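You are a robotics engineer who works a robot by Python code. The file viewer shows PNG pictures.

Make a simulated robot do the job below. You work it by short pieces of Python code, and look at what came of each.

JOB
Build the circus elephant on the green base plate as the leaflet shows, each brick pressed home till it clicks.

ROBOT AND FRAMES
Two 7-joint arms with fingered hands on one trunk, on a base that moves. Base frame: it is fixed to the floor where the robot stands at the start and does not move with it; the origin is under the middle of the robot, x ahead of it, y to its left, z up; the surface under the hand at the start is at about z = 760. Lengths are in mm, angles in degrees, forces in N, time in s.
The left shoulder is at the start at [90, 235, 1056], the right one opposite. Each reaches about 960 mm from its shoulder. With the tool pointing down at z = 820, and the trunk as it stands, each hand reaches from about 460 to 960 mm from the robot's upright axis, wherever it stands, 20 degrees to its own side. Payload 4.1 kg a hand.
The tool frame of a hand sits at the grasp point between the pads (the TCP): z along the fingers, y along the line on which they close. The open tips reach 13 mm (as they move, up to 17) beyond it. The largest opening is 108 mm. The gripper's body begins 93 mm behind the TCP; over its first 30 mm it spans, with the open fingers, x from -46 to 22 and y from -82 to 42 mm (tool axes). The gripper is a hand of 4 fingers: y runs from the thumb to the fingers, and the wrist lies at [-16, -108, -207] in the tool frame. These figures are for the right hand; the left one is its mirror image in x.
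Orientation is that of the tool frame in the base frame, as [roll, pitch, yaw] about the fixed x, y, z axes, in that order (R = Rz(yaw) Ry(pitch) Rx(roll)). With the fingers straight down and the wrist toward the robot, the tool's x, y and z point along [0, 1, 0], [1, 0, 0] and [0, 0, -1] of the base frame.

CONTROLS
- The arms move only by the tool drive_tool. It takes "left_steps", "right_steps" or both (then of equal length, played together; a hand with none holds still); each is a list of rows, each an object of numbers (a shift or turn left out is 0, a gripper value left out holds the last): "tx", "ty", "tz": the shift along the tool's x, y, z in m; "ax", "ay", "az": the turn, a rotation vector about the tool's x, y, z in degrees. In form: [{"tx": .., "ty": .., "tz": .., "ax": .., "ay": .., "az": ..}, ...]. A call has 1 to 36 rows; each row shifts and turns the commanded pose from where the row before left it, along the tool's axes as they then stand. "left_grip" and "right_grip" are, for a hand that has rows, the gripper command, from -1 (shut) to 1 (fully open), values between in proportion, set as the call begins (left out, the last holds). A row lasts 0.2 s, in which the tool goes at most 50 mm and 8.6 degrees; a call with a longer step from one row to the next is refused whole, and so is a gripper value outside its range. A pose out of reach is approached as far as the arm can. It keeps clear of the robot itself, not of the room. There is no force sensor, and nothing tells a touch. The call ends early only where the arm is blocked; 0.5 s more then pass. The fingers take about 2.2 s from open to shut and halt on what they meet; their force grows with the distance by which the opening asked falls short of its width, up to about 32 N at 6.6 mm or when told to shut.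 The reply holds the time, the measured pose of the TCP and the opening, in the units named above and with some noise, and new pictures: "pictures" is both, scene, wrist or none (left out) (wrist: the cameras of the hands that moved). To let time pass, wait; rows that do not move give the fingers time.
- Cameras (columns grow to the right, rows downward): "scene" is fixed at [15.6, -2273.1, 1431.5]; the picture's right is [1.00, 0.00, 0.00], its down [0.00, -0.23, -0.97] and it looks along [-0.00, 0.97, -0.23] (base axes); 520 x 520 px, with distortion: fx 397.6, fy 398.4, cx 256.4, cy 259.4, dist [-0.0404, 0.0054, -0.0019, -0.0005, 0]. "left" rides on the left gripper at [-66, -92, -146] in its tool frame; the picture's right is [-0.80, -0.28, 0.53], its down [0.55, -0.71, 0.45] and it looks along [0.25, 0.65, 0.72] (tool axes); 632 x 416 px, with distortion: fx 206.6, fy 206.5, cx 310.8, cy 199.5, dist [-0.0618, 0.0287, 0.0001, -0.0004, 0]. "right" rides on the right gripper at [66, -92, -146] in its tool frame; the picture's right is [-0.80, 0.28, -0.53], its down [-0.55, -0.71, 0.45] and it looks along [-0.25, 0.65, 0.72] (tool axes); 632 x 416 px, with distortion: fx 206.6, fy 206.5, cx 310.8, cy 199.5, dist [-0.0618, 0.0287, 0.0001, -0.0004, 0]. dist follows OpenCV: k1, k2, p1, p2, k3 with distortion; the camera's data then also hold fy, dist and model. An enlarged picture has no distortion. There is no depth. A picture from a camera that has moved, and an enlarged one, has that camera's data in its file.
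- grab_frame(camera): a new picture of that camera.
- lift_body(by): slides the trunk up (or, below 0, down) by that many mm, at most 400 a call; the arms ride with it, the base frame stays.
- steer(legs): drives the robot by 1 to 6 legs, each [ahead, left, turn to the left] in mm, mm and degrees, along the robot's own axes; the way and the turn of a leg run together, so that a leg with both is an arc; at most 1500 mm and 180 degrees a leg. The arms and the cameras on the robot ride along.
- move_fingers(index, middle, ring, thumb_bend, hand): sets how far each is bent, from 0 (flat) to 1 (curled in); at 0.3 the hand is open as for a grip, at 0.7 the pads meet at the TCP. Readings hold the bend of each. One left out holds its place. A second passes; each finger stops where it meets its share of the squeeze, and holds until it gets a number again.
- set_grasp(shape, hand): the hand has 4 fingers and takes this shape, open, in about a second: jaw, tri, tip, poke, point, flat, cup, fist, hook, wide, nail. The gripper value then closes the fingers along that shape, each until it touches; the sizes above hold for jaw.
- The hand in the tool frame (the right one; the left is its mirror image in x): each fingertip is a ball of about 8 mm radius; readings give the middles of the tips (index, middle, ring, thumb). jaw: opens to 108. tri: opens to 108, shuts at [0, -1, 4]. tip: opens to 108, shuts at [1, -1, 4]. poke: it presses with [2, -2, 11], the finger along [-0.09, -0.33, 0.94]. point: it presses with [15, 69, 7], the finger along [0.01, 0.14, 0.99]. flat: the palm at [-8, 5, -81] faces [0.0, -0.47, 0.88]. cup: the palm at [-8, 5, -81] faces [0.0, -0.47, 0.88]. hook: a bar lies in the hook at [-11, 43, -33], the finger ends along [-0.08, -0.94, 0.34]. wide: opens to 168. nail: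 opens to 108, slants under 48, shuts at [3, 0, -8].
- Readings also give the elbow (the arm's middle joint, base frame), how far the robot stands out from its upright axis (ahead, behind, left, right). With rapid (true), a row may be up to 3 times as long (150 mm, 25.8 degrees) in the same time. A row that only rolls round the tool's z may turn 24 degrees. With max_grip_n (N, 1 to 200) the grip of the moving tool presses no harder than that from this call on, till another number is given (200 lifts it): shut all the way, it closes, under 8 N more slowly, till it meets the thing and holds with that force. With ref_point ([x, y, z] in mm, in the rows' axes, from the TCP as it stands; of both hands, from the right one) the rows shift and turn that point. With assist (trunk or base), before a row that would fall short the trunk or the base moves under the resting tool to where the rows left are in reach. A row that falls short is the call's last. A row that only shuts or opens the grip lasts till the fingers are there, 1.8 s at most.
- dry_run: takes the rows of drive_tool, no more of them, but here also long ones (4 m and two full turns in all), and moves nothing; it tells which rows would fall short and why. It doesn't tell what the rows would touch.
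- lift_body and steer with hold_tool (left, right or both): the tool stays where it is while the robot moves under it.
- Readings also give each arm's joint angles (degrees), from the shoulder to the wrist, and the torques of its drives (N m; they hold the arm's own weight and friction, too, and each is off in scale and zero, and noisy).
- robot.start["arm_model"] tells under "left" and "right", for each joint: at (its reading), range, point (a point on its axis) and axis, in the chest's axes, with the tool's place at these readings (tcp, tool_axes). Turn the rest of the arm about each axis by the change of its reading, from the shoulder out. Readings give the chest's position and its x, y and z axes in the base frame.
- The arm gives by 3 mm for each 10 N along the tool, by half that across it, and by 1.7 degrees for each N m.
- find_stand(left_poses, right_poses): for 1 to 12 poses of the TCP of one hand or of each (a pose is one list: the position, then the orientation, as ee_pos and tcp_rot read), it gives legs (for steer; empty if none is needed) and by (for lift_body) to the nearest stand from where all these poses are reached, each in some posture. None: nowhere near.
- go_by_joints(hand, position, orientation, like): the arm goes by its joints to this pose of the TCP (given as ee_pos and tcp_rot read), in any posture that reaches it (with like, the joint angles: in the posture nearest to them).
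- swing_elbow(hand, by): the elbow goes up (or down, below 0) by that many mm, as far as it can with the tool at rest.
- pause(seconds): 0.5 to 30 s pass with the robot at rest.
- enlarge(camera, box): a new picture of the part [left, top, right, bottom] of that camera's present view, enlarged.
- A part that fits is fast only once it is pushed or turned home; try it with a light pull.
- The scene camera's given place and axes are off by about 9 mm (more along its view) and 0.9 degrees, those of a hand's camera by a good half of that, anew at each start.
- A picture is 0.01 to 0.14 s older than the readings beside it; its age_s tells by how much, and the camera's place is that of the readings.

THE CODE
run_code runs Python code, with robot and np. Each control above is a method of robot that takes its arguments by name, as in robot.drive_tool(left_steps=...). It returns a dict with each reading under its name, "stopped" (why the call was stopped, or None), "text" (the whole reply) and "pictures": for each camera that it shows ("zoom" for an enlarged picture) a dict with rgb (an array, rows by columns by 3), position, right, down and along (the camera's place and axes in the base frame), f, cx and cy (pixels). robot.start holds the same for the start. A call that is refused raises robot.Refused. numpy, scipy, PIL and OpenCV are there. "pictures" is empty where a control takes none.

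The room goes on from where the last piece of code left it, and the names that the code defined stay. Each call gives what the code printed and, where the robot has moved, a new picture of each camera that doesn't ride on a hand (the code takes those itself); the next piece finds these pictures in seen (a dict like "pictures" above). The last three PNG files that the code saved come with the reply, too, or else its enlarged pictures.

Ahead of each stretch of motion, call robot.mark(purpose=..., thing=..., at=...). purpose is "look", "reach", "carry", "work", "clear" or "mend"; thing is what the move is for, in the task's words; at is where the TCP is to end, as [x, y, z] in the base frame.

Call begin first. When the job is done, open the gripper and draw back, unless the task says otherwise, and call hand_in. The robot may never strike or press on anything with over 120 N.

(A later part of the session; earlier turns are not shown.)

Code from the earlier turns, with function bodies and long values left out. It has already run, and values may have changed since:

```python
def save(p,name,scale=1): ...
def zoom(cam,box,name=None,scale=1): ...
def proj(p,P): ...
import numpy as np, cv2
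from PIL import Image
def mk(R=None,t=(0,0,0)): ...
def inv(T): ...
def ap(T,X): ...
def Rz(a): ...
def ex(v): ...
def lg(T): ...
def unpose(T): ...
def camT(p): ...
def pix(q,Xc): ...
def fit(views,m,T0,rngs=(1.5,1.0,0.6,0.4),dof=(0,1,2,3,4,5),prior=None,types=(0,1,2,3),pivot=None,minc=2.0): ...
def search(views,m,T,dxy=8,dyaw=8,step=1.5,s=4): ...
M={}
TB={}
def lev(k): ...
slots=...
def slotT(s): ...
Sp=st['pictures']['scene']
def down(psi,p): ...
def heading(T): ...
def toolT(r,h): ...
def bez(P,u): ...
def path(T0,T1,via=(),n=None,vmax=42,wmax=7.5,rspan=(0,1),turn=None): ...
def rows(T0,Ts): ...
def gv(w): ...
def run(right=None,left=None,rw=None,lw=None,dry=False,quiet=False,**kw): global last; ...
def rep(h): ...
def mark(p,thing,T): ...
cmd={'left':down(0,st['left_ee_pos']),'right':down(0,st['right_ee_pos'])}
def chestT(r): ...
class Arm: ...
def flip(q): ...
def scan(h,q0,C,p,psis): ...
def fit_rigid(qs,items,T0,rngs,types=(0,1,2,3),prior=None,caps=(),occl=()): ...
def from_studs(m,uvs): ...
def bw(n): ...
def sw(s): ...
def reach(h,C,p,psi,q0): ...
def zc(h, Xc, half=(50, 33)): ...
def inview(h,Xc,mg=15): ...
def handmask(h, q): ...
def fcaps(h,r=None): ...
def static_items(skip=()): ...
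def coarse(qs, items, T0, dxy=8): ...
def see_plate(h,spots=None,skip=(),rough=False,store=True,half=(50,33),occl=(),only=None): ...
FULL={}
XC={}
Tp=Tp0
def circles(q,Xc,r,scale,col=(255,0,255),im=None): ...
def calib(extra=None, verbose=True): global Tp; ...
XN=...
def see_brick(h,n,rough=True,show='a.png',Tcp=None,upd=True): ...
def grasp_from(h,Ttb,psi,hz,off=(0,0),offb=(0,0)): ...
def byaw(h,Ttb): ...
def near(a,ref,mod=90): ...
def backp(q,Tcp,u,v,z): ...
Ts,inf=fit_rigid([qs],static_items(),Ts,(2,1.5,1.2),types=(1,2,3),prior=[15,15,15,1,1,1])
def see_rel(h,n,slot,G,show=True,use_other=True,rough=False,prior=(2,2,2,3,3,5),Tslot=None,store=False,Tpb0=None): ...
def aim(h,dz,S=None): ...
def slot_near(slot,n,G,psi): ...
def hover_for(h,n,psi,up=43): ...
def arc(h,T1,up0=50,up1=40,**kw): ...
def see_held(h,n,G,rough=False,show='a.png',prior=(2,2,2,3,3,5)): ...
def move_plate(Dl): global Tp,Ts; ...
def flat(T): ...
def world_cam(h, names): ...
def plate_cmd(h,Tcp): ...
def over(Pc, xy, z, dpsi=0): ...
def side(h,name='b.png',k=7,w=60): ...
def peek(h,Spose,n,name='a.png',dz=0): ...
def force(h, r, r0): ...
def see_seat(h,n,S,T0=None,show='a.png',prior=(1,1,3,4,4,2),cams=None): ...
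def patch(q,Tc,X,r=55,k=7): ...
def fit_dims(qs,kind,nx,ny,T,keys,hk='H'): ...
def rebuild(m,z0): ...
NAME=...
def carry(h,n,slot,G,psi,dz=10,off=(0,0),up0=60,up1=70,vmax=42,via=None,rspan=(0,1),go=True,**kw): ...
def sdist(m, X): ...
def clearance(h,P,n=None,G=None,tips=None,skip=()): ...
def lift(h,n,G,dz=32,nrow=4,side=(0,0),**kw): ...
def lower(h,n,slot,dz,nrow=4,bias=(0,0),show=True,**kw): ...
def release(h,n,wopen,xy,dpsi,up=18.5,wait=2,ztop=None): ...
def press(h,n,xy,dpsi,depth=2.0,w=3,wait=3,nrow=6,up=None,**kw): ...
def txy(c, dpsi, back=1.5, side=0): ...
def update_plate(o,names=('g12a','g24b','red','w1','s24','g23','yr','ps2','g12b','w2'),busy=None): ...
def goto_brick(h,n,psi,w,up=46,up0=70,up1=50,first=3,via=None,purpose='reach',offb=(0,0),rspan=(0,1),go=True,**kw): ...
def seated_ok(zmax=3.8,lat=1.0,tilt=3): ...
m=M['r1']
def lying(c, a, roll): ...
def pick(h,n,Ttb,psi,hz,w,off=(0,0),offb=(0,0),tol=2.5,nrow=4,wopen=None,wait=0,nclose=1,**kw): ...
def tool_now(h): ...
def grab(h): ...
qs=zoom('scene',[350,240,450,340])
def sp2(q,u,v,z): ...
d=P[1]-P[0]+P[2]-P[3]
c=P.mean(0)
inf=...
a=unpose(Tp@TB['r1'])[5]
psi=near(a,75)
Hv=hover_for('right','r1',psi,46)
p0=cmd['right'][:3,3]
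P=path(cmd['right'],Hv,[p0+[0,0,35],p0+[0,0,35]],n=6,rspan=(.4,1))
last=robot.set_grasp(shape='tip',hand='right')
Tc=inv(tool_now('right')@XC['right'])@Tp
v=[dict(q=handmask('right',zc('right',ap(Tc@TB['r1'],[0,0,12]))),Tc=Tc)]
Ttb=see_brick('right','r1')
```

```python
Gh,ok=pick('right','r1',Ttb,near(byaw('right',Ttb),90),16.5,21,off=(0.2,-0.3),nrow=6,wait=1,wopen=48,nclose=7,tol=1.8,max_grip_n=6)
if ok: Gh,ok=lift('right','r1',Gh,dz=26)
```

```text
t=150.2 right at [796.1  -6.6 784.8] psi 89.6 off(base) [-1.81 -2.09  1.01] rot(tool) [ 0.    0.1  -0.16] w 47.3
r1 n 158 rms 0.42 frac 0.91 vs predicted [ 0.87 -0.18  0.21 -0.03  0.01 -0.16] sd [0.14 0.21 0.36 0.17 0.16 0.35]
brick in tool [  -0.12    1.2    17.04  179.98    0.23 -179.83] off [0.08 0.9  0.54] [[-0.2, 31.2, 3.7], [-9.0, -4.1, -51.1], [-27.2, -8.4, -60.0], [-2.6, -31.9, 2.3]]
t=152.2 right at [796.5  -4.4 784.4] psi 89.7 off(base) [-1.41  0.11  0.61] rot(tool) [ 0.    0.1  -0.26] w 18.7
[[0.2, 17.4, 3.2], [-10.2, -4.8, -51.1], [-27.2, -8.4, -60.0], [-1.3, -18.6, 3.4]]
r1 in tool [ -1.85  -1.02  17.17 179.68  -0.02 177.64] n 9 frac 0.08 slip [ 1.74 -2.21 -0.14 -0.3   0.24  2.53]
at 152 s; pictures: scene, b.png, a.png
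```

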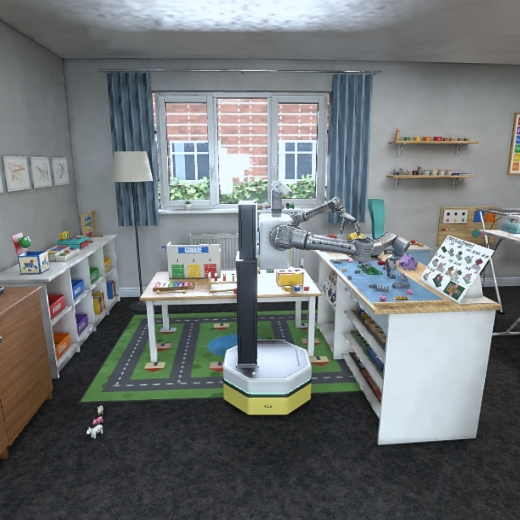

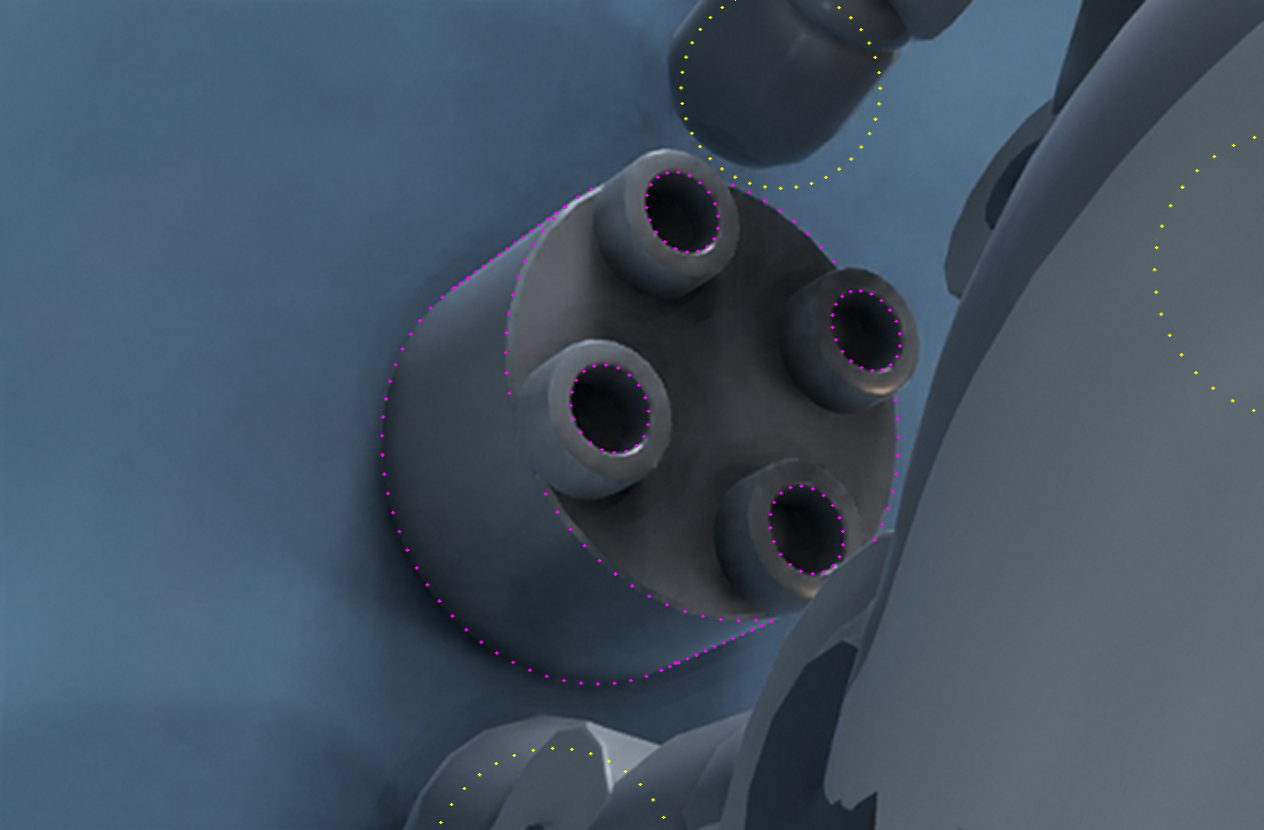

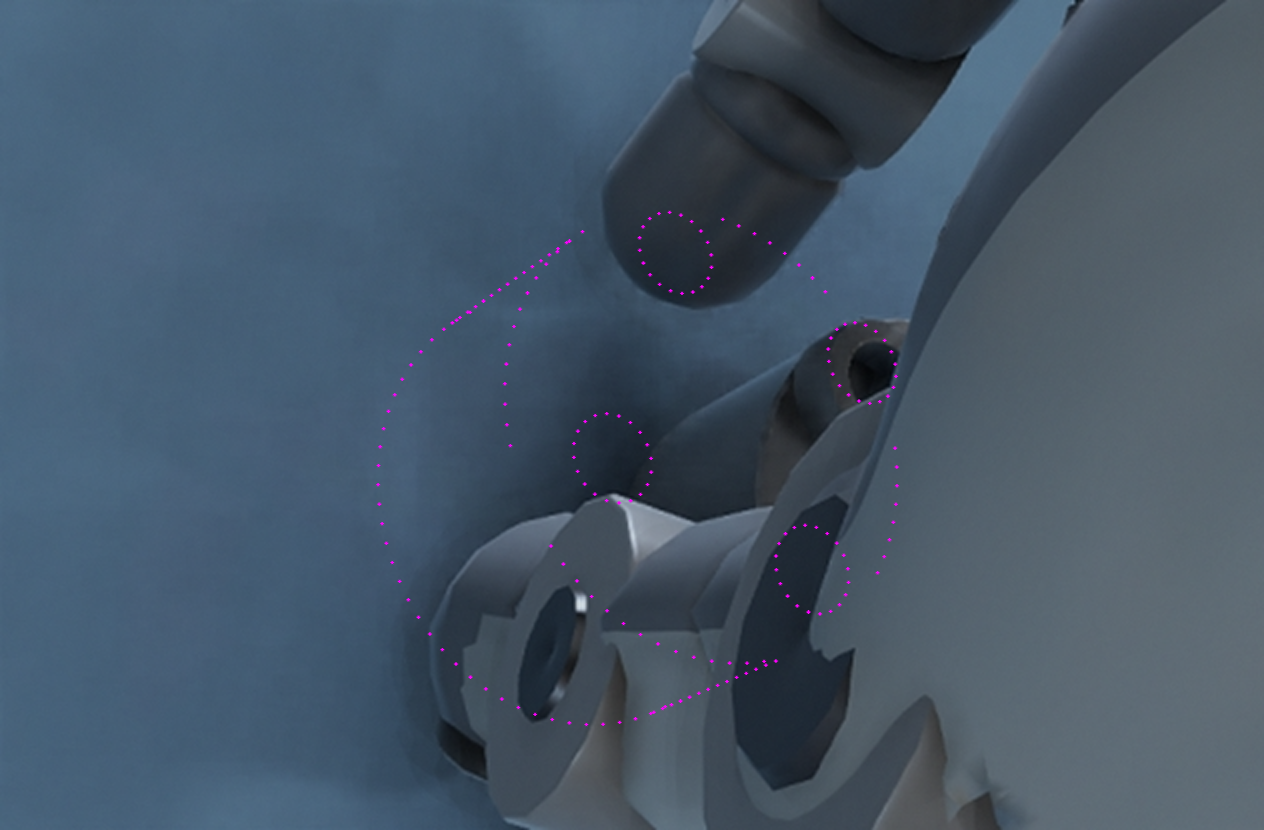

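```python
Tr,qs_,inf=see_plate('right',spots=[[-60,0,10],[0,0,10],[60,0,10],TB['g12a'][:3,3],TB['b26a'][:3,3]],skip=('r1',),store=True)
Ptool=inv(Tr)@inv(XC['right'])
Tt=tool_now('right');u,v=proj(Sp,Tt[:3,3]);qq=[zoom('scene',[u-45,v-45,u+41,v+41]) for k in range(6)];q=dict(qq[0]);q['rgb']=np.mean([x['rgb'] for x in qq],0).astype(np.uint8)
Ts,inf=fit_rigid([q],static_items(('r1',)),Ts,(2,1.5,1.2),types=(1,2,3),prior=[5,5,5,.3,.3,.3]);print(inf['frac'])
tp=np.array(last['right_fingertips'])[[0,3]]
im=circles(q,ap(Ts@Ptool,tp),7.7,12);im0=cv2.resize(q['rgb'],None,fx=12,fy=12,interpolation=cv2.INTER_CUBIC);c=(pix(q,ap(Ts@Ptool,[0,0,0]))*12).astype(int)
Image.fromarray(np.hstack([i[c[1]-500:c[1]+350,c[0]-300:c[0]+560] for i in (im,im0)])).save('a.png')
Xi=inv(XC['right']);q=zc('right',ap(Xi,[0,0,3]));Image.fromarray(circles(q,ap(Xi,tp),7.7,2)).save('b.png')
Tl=world_cam('left',['g12a','g24b','red','w1','s24','g23','yr']);q=zc('left',ap(Tl@Ptool,[0,0,0]));Image.fromarray(circles(q,ap(Tl@Ptool,tp),7.7,2)).save('c.png')
print(tp)
```

```text
right plate: n 2436 rms 0.39 frac 0.88 vs predicted [-0.43 -1.04 -0.17 -0.18 -0.03 -0.16] sd [0.12 0.03 0.07 0.04 0.03 0.03]
0.7798134576948701
world left 827 0.77 [-0.4   0.93 -1.58  0.14  0.12  0.1 ]
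[[  0.2  17.4   3.2]
 [ -1.3 -18.6   3.4]]
at 152 s; pictures: a.png, b.png, c.png
```

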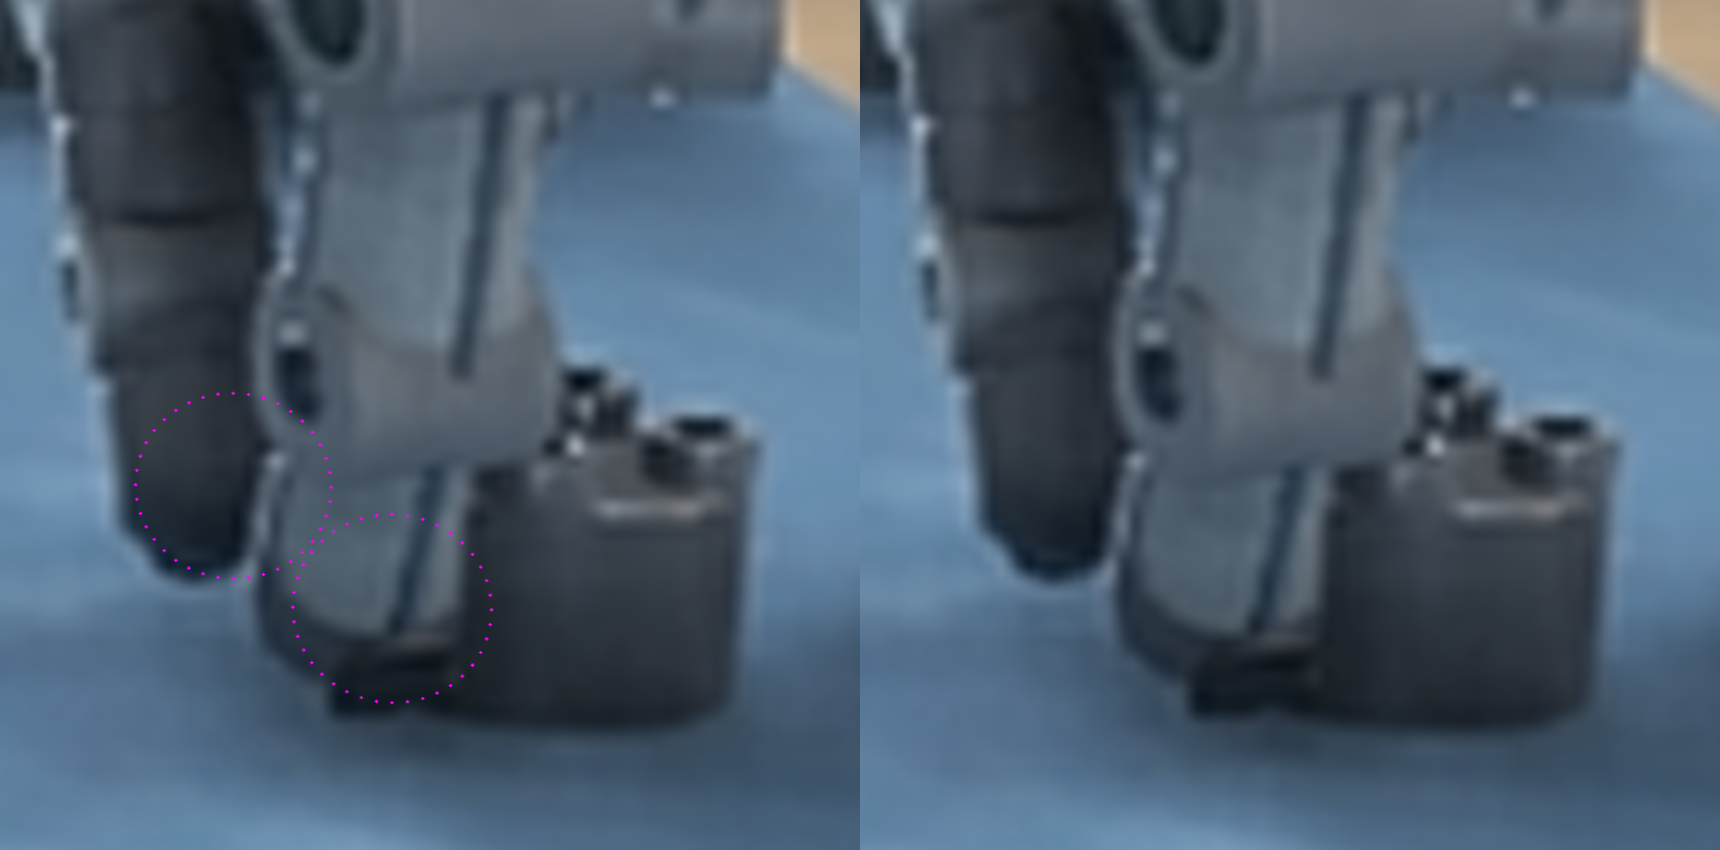

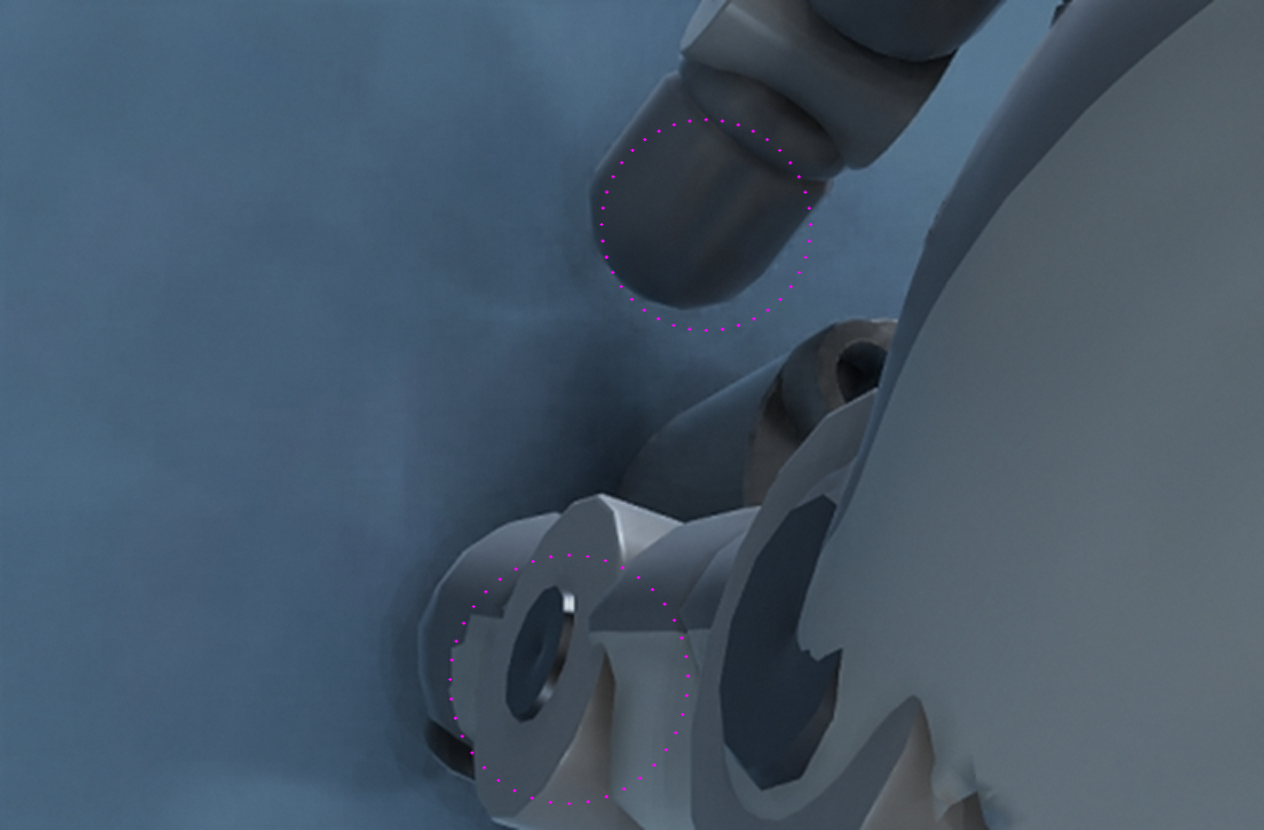

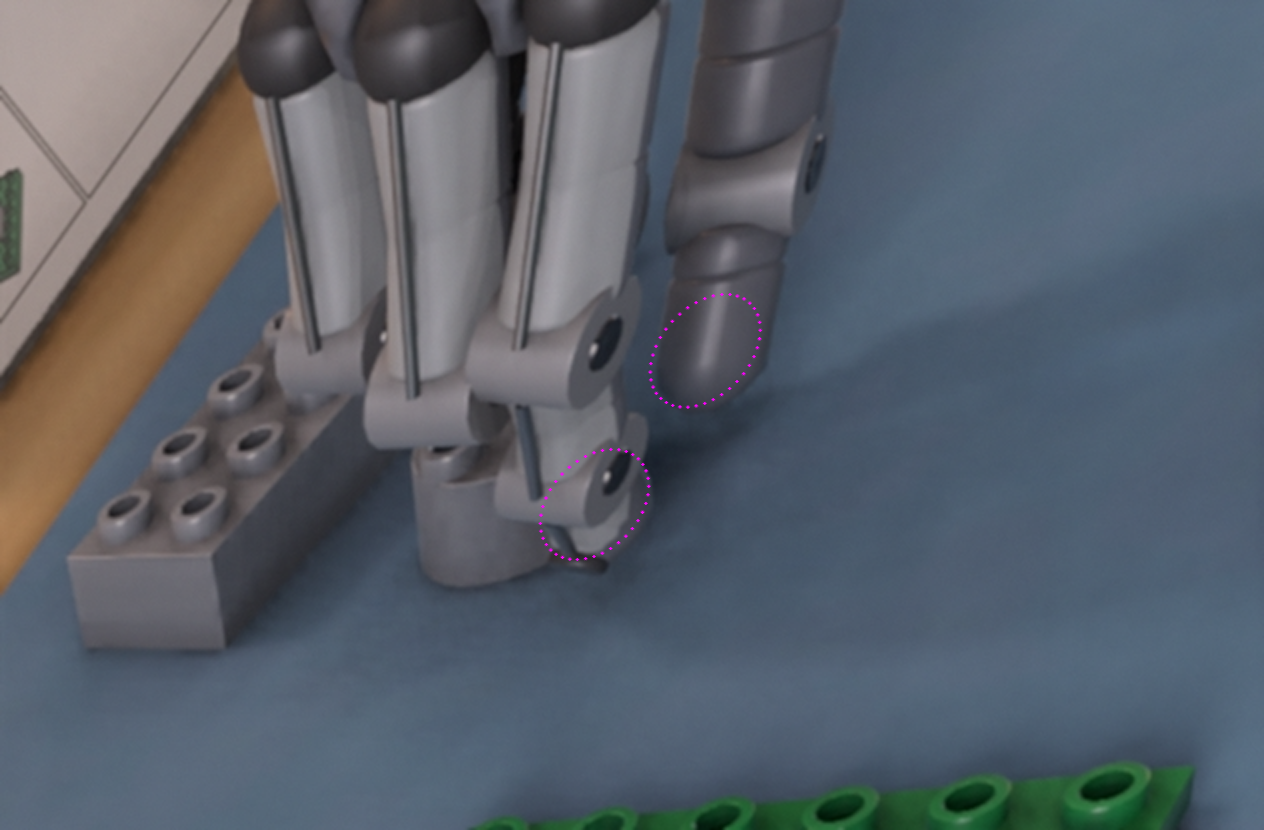

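```python
FO={'right':np.array([2.1,0.6,0]),'left':np.zeros(3)}
def tips_of(h,r=None): return np.array((r or last)[h+'_fingertips'])+FO[h]
src=open('see.py').read();src=src[src.index('def fcaps'):src.index('def static_items')].replace("tips=np.array(r[h+'_fingertips'])","tips=tips_of(h,r)");exec(src)
src=open('see2.py').read();src=src[src.index('def see_brick'):src.index('def byaw')].replace("last[h+'_fingertips']","tips_of(h)").replace("return T@mk(t=[off[0],off[1],0])","return T@mk(t=np.array([off[0],off[1],0])-FO[h])");exec(src)
def over(Pc,xy,z,dpsi=0,h=None):
    return down(unpose(Pc)[5]+90+dpsi,ap(Pc,[xy[0],xy[1],z]))@mk(t=-FO[h or HAND[0]])
HAND=['right']
c=(Ptool@np.array([-24,0,17,1]))[:3];T0=mk(TB['r1'][:3,:3],[c[0],c[1],0]);qs=zoom('scene',[350,240,450,340]);best=None
for dx in (-6,0,6):
    for dy in (-4,0,4):
        T1,inf=fit([dict(q=qs,Tc=Ts),dict(q=zc('left',ap(Tl,c)),Tc=Tl)],m,mk(t=[dx,dy,0])@T0,(3,2,1.5,1),dof=(0,1),types=(1,2,3),prior=[5,5,3,3,3,4])
        if best is None or inf['n']>best[0]: best=(inf['n'],T1)
TB['r1']=best[1];print(best[0],unpose(Tp@TB['r1']))
Hv=hover_for('right','r1',88,46)@mk(t=-FO['right']);p0=cmd['right'][:3,3]
P=path(cmd['right'],Hv,[p0+[0,0,35],p0+[0,0,35]],n=6,rspan=(.4,1));print(run(P,dry=True)[:22])
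mark('mend',NAME['r1']+': grip anew',Hv);run(P,rw=48,max_grip_n=30)
grab('right');Tc=inv(tool_now('right')@XC['right'])@Tp;v=[dict(q=handmask('right',zc('right',ap(Tc@TB['r1'],[0,0,12]))),Tc=Tc)]
TB['r1'],s=search(v,m,TB['r1'],10,45);Ttb=see_brick('right','r1');print(unpose(Ttb),byaw('right',Ttb))
```

```text
83 [817.9   -6.25 767.3    0.    -0.02  -0.43]
every row is in reach

t=153.7 right at [818.4  -6.8 812.5] psi 88.2 off(base) [-1.58  0.12 -0.8 ] rot(tool) [-0.5  0.3 -0.2] w 45.0
r1 n 147 rms 0.35 frac 0.93 vs predicted [ 0.07  0.45 -0.36 -0.04  0.02  1.79] sd [0.22 0.21 0.48 0.18 0.18 0.36]
[  0.81   2.49  45.47 179.45   0.16 160.29] 17.70609235795592
at 154 s; pictures: scene, a.png
```

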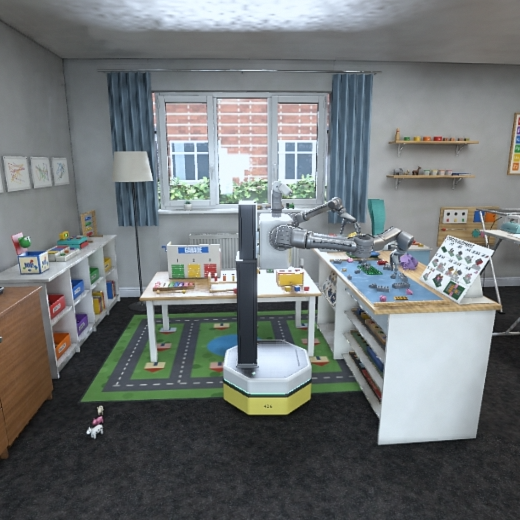

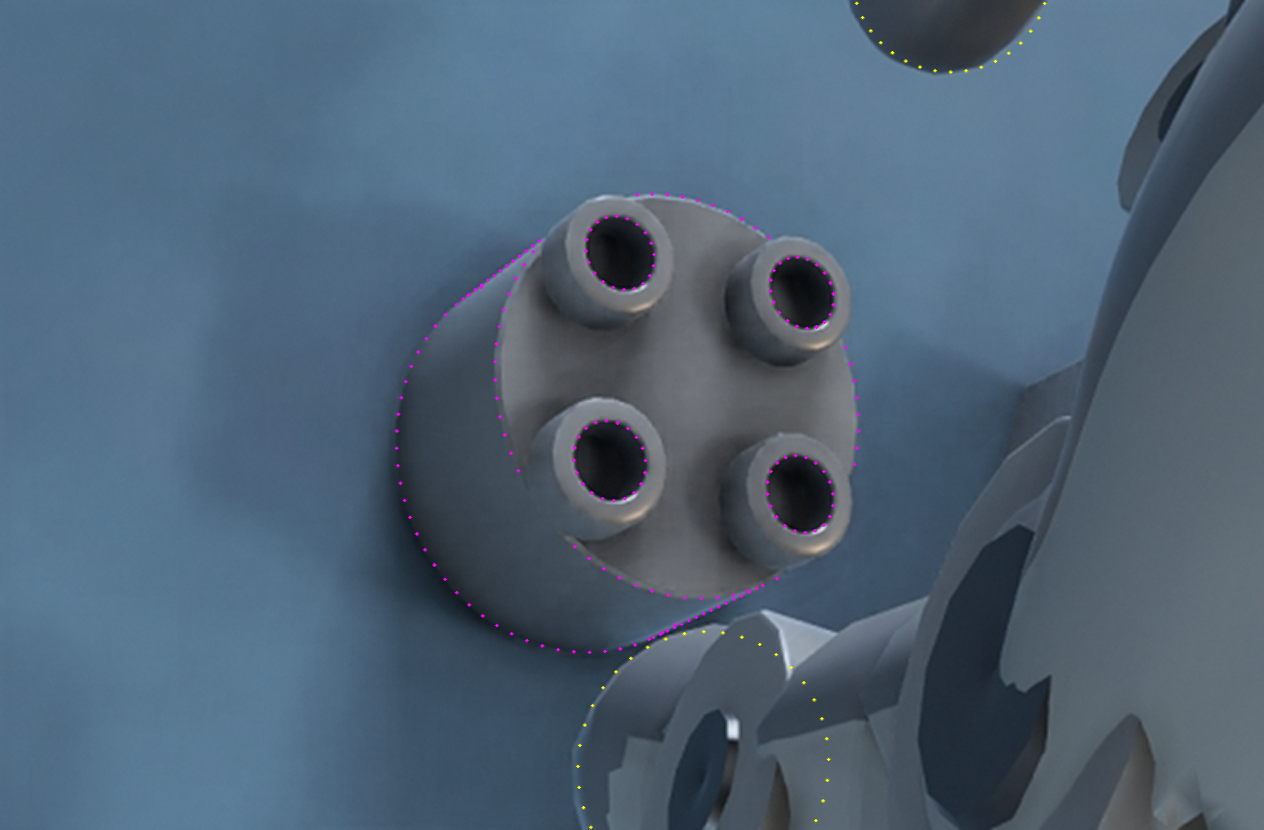

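```python
def pick(h,n,Ttb,psi,hz,w,off=(0,0),offb=(0,0),tol=2.5,nrow=4,wopen=None,wait=0,nclose=7,**kw):
    G=grasp_from(h,Ttb,psi,hz,off=off,offb=offb);TB[n]=flat(inv(Tp)@tool_now(h)@Ttb);want=inv(G)@cmd[h]@Ttb
    mark('reach',NAME[n],G)
    run(**{h:[cmd[h]]*wait+path(cmd[h],G,n=nrow)},**({h[0]+'w':wopen,'max_grip_n':30} if wopen else {}))
    Ttb=see_brick(h,n,show='b.png');e=Ttb[:3,3]-want[:3,3];print('brick in tool',unpose(Ttb),'off',e,last[h+'_fingertips'])
    if np.hypot(e[0],e[1])>tol or abs(e[2])>2: print('NOT CLOSED');return Ttb,False
    c=mk(t=e*0.8 if np.linalg.norm(e)>0.6 else [0,0,0]);Ttb=inv(c)@Ttb
    run(**{h:[cmd[h]@c]*nclose,h[0]+'w':w},**kw);print(last[h+'_fingertips'])
    G2,inf=see_held(h,n,Ttb,rough=True,prior=(4,4,1.5,2,2,5));return G2,inf['frac']>0.5
Gh,ok=pick('right','r1',Ttb,88,16.5,22,off=(0.4,-0.0),nrow=4,nclose=7,tol=1.8,max_grip_n=6)
if ok: Gh,ok=lift('right','r1',Gh,dz=26)
```

```text
t=154.9 right at [820.5  -5.  784.1] psi 88.1 off(base) [-0.43  0.07 -0.23] rot(tool) [-0.2  0.1 -0.1] w 45.0
r1 n 156 rms 0.45 frac 0.87 vs predicted [ 0.62 -0.1  -0.15 -0.1   0.   -0.05] sd [0.2  0.16 0.35 0.17 0.17 0.37]
brick in tool [  2.42   1.4   16.77 179.73   0.04 160.28] off [0.72 0.8  0.27] [[-1.0, 32.4, 3.5], [-10.0, -4.5, -50.9], [-27.2, -8.4, -60.0], [-2.6, -31.8, 2.5]]
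t=157.3 right at [818.5  -4.4 783.7] psi 88.1 off(base) [-1.88  0.01 -0.41] rot(tool) [-0.2  0.1 -0.1] w 21.3
[[0.3, 18.4, 4.1], [-9.0, -5.2, -51.7], [-26.8, -6.9, -58.4], [-0.8, -19.7, 3.1]]
r1 in tool [  -0.67    0.14   16.47 -179.36   -0.82  167.09] n 20 frac 0.19 slip [ 2.15 -1.43  0.07  0.96  0.84 -6.81]
at 157 s; pictures: scene, b.png, a.png
```

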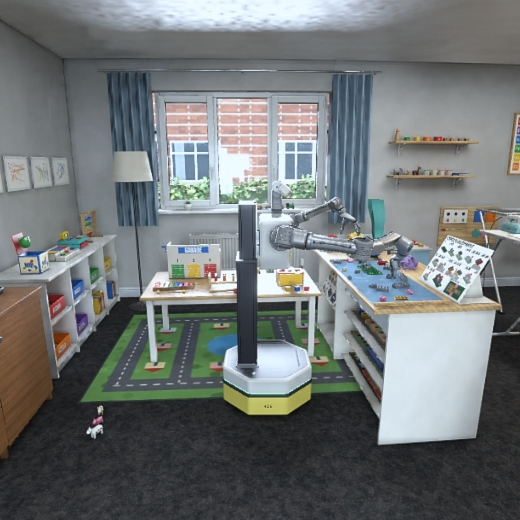

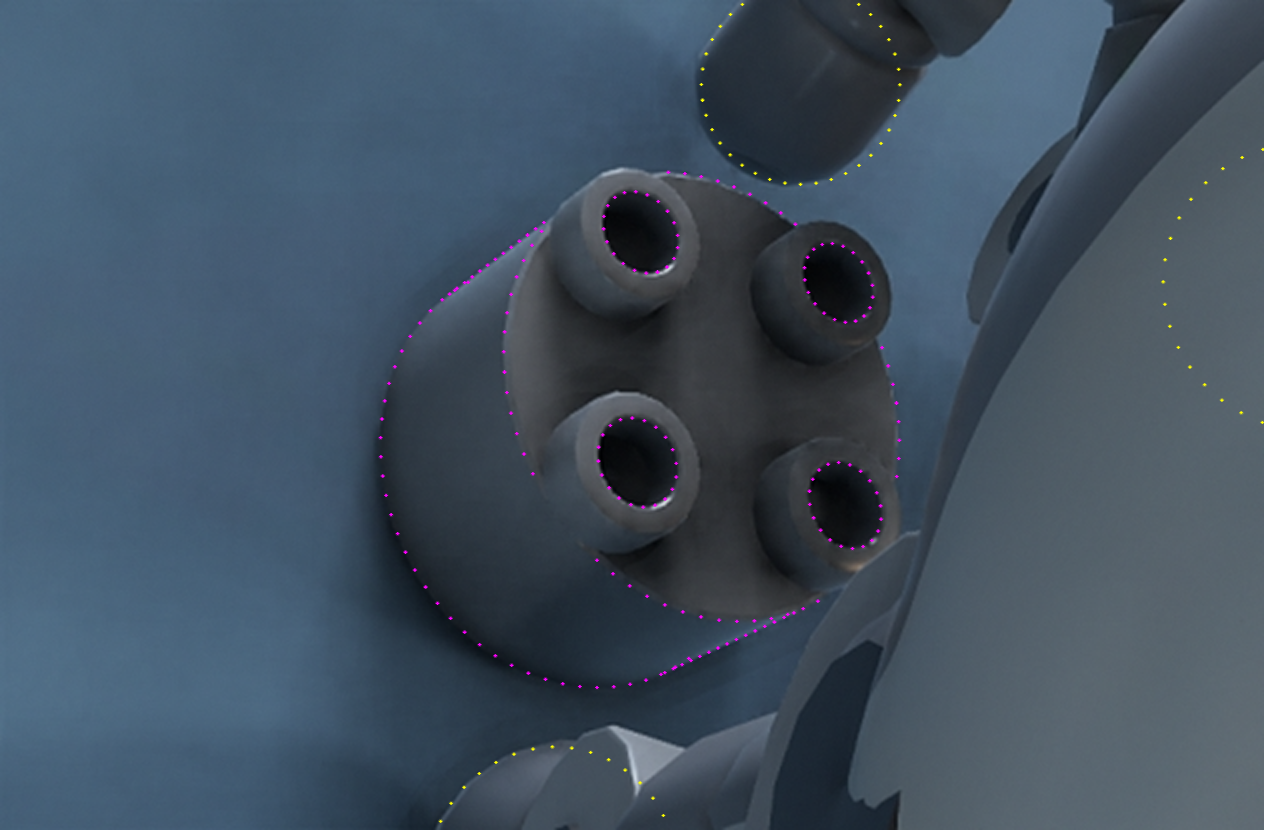

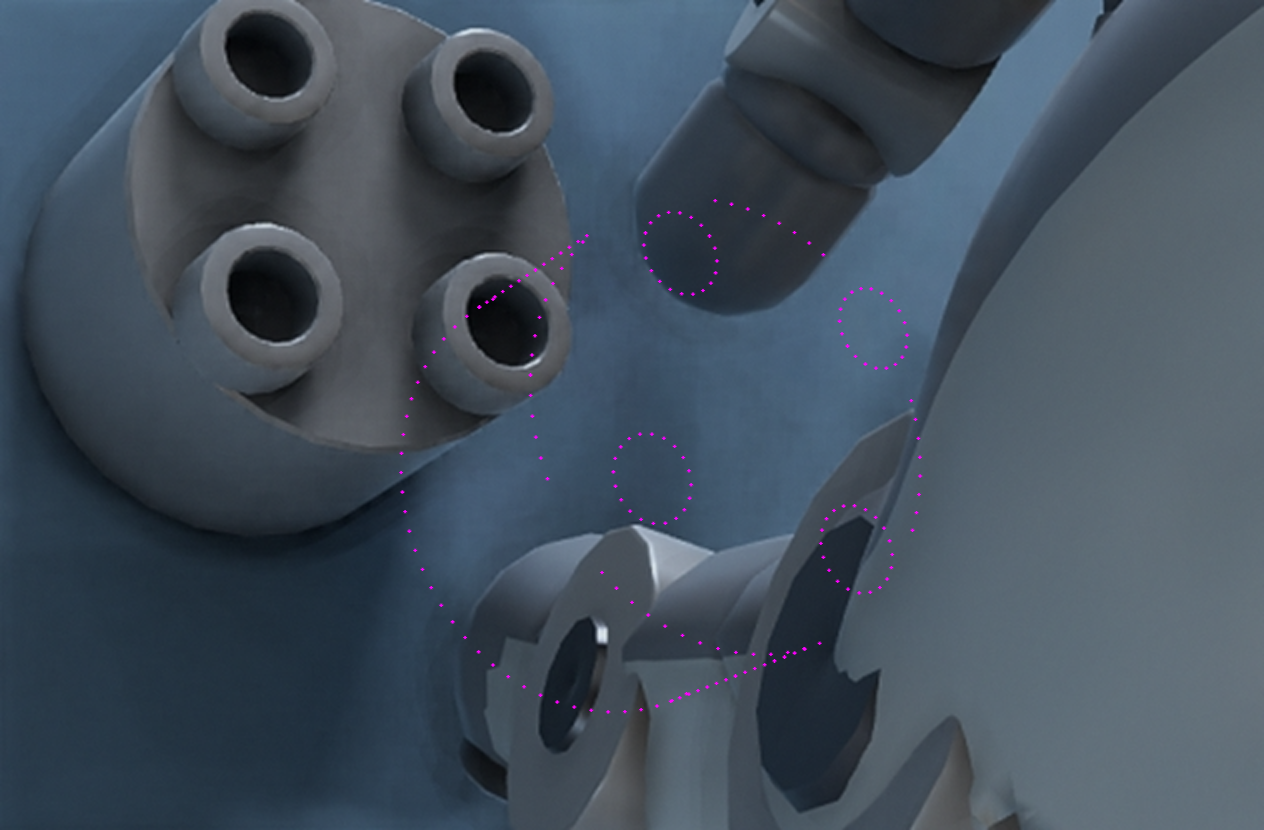

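```python
import os
import inspect
pr_=grab('right');pl_=grab('left')
save(pr_,'a.png',2);save(pl_,'b.png',2)
print(last['text'])
print(slots)
print({k:(M[k].kind,M[k].nx,M[k].ny,M[k].h) for k in M})
```

```text
t: 157.3
left_ee_pos: [658.8, 481.3, 949.4]
left_tcp_rot: [179.9, -0.2, 65.3]
left_width: 107.5
left_shape: jaw
left_bend: [0.3, 0.3, 0.3, 0.3]
left_fingertips: [[-9.1, 60.8, 3.6], [10.3, 62.4, 4.0], [28.0, 62.3, -0.7], [7.4, -61.1, 1.8]]
left_joint angles: [26.0, 80.4, -1.0, 108.1, 88.6, -77.5, 3.4]
left_joint torques: [15.02, 14.42, 7.9, -1.64, -0.78, 0.88, 0.18]
left_elbow: [252.0, 608.0, 1010.3]
right_ee_pos: [818.5, -4.4, 783.7]
right_tcp_rot: [179.8, -0.1, 178.1]
right_width: 21.3
right_shape: tip
right_bend: [0.62, 0.93, 0.95, 0.62]
right_fingertips: [[0.3, 18.4, 4.1], [-9.0, -5.2, -51.7], [-26.8, -6.9, -58.4], [-0.8, -19.7, 3.1]]
right_joint angles: [78.8, 27.4, -64.4, 61.5, 105.6, -64.7, -45.9]
right_joint torques: [31.49, 7.42, 11.02, 3.69, -0.4, 0.35, 0.12]
right_elbow: [538.0, -287.9, 1015.0]
right joints allow a turn about the tool's z of: [170.0, -20.0]
trunk travel left (down, up): [-550.0, 390.0]
robot x, y, heading: [71.4, -2.8, -0.0]
stands out: [814.0, 289.0, 673.0, 376.0]
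chest position: [72.7, -8.1, 1044.4]
chest axes: [[1.0, 0.0, -0.004], [0.0, 1.0, 0.0086], [0.004, -0.0086, 1.0]]
{'legA': ('r1', -64, 16, 0, 0), 'legB': ('r2', -64, -16, 0, 0), 'legC': ('r3', 0, 16, 0, 0), 'legD': ('r4', 0, -16, 0, 0), 'bodyA': ('b26a', -32, 16, 1, 0), 'bodyB': ('b26b', -32, -16, 1, 0), 'tr0': ('s22', 64, 0, 0, 90), 'tr1': ('g12a', 56, 0, 1, 90), 'back': ('g24b', -64, 0, 2, 90), 'red': ('red', -32, 0, 2, 90), 'tr2': ('g12b', 56, 0, 2, 90), 'neck': ('g23', 8, 0, 2, 0), 'wA': ('w1', 0, 24, 2, 0), 'wB': ('w2', 0, -24, 2, 0), 'rump': ('s24', -64, 0, 3, -90), 'yp': ('yp', -32, 0, 3, 90), 'head': ('g24a', 32, 0, 3, 0), 'earA': ('ps1', 0, 32, 3, 180), 'earB': ('ps2', 0, -32, 3, 0), 'hat': ('pr', 32, 0, 4, 0), 'top': ('yr', 32, 0, 5, 0)}
{'r1': ('round', 2, 2, 19.2), 'r2': ('round', 2, 2, 19.2), 'r3': ('round', 2, 2, 19.2), 'r4': ('round', 2, 2, 19.2), 'b26a': ('box', 6, 2, 19.2), 'b26b': ('box', 6, 2, 19.2), 's22': ('slope', 2, 2, 19.2), 'g12a': ('box', 2, 1, 19.2), 'g12b': ('box', 2, 1, 19.2), 'g24a': ('box', 4, 2, 19.2), 'g24b': ('box', 4, 2, 19.2), 'red': ('box', 4, 2, 19.2), 'w1': ('box', 2, 1, 19.2), 'w2': ('box', 2, 1, 19.2), 's24': ('slope', 4, 2, 19.2), 'g23': ('box', 3, 2, 19.2), 'ps1': ('slope', 2, 2, 19.2), 'yr': ('round', 2, 2, 6.4), 'ps2': ('slope', 2, 2, 19.2), 'pr': ('round', 2, 2, 19.2), 'yp': ('box', 4, 2, 6.4)}
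at 157 s; pictures: a.png, b.png
```

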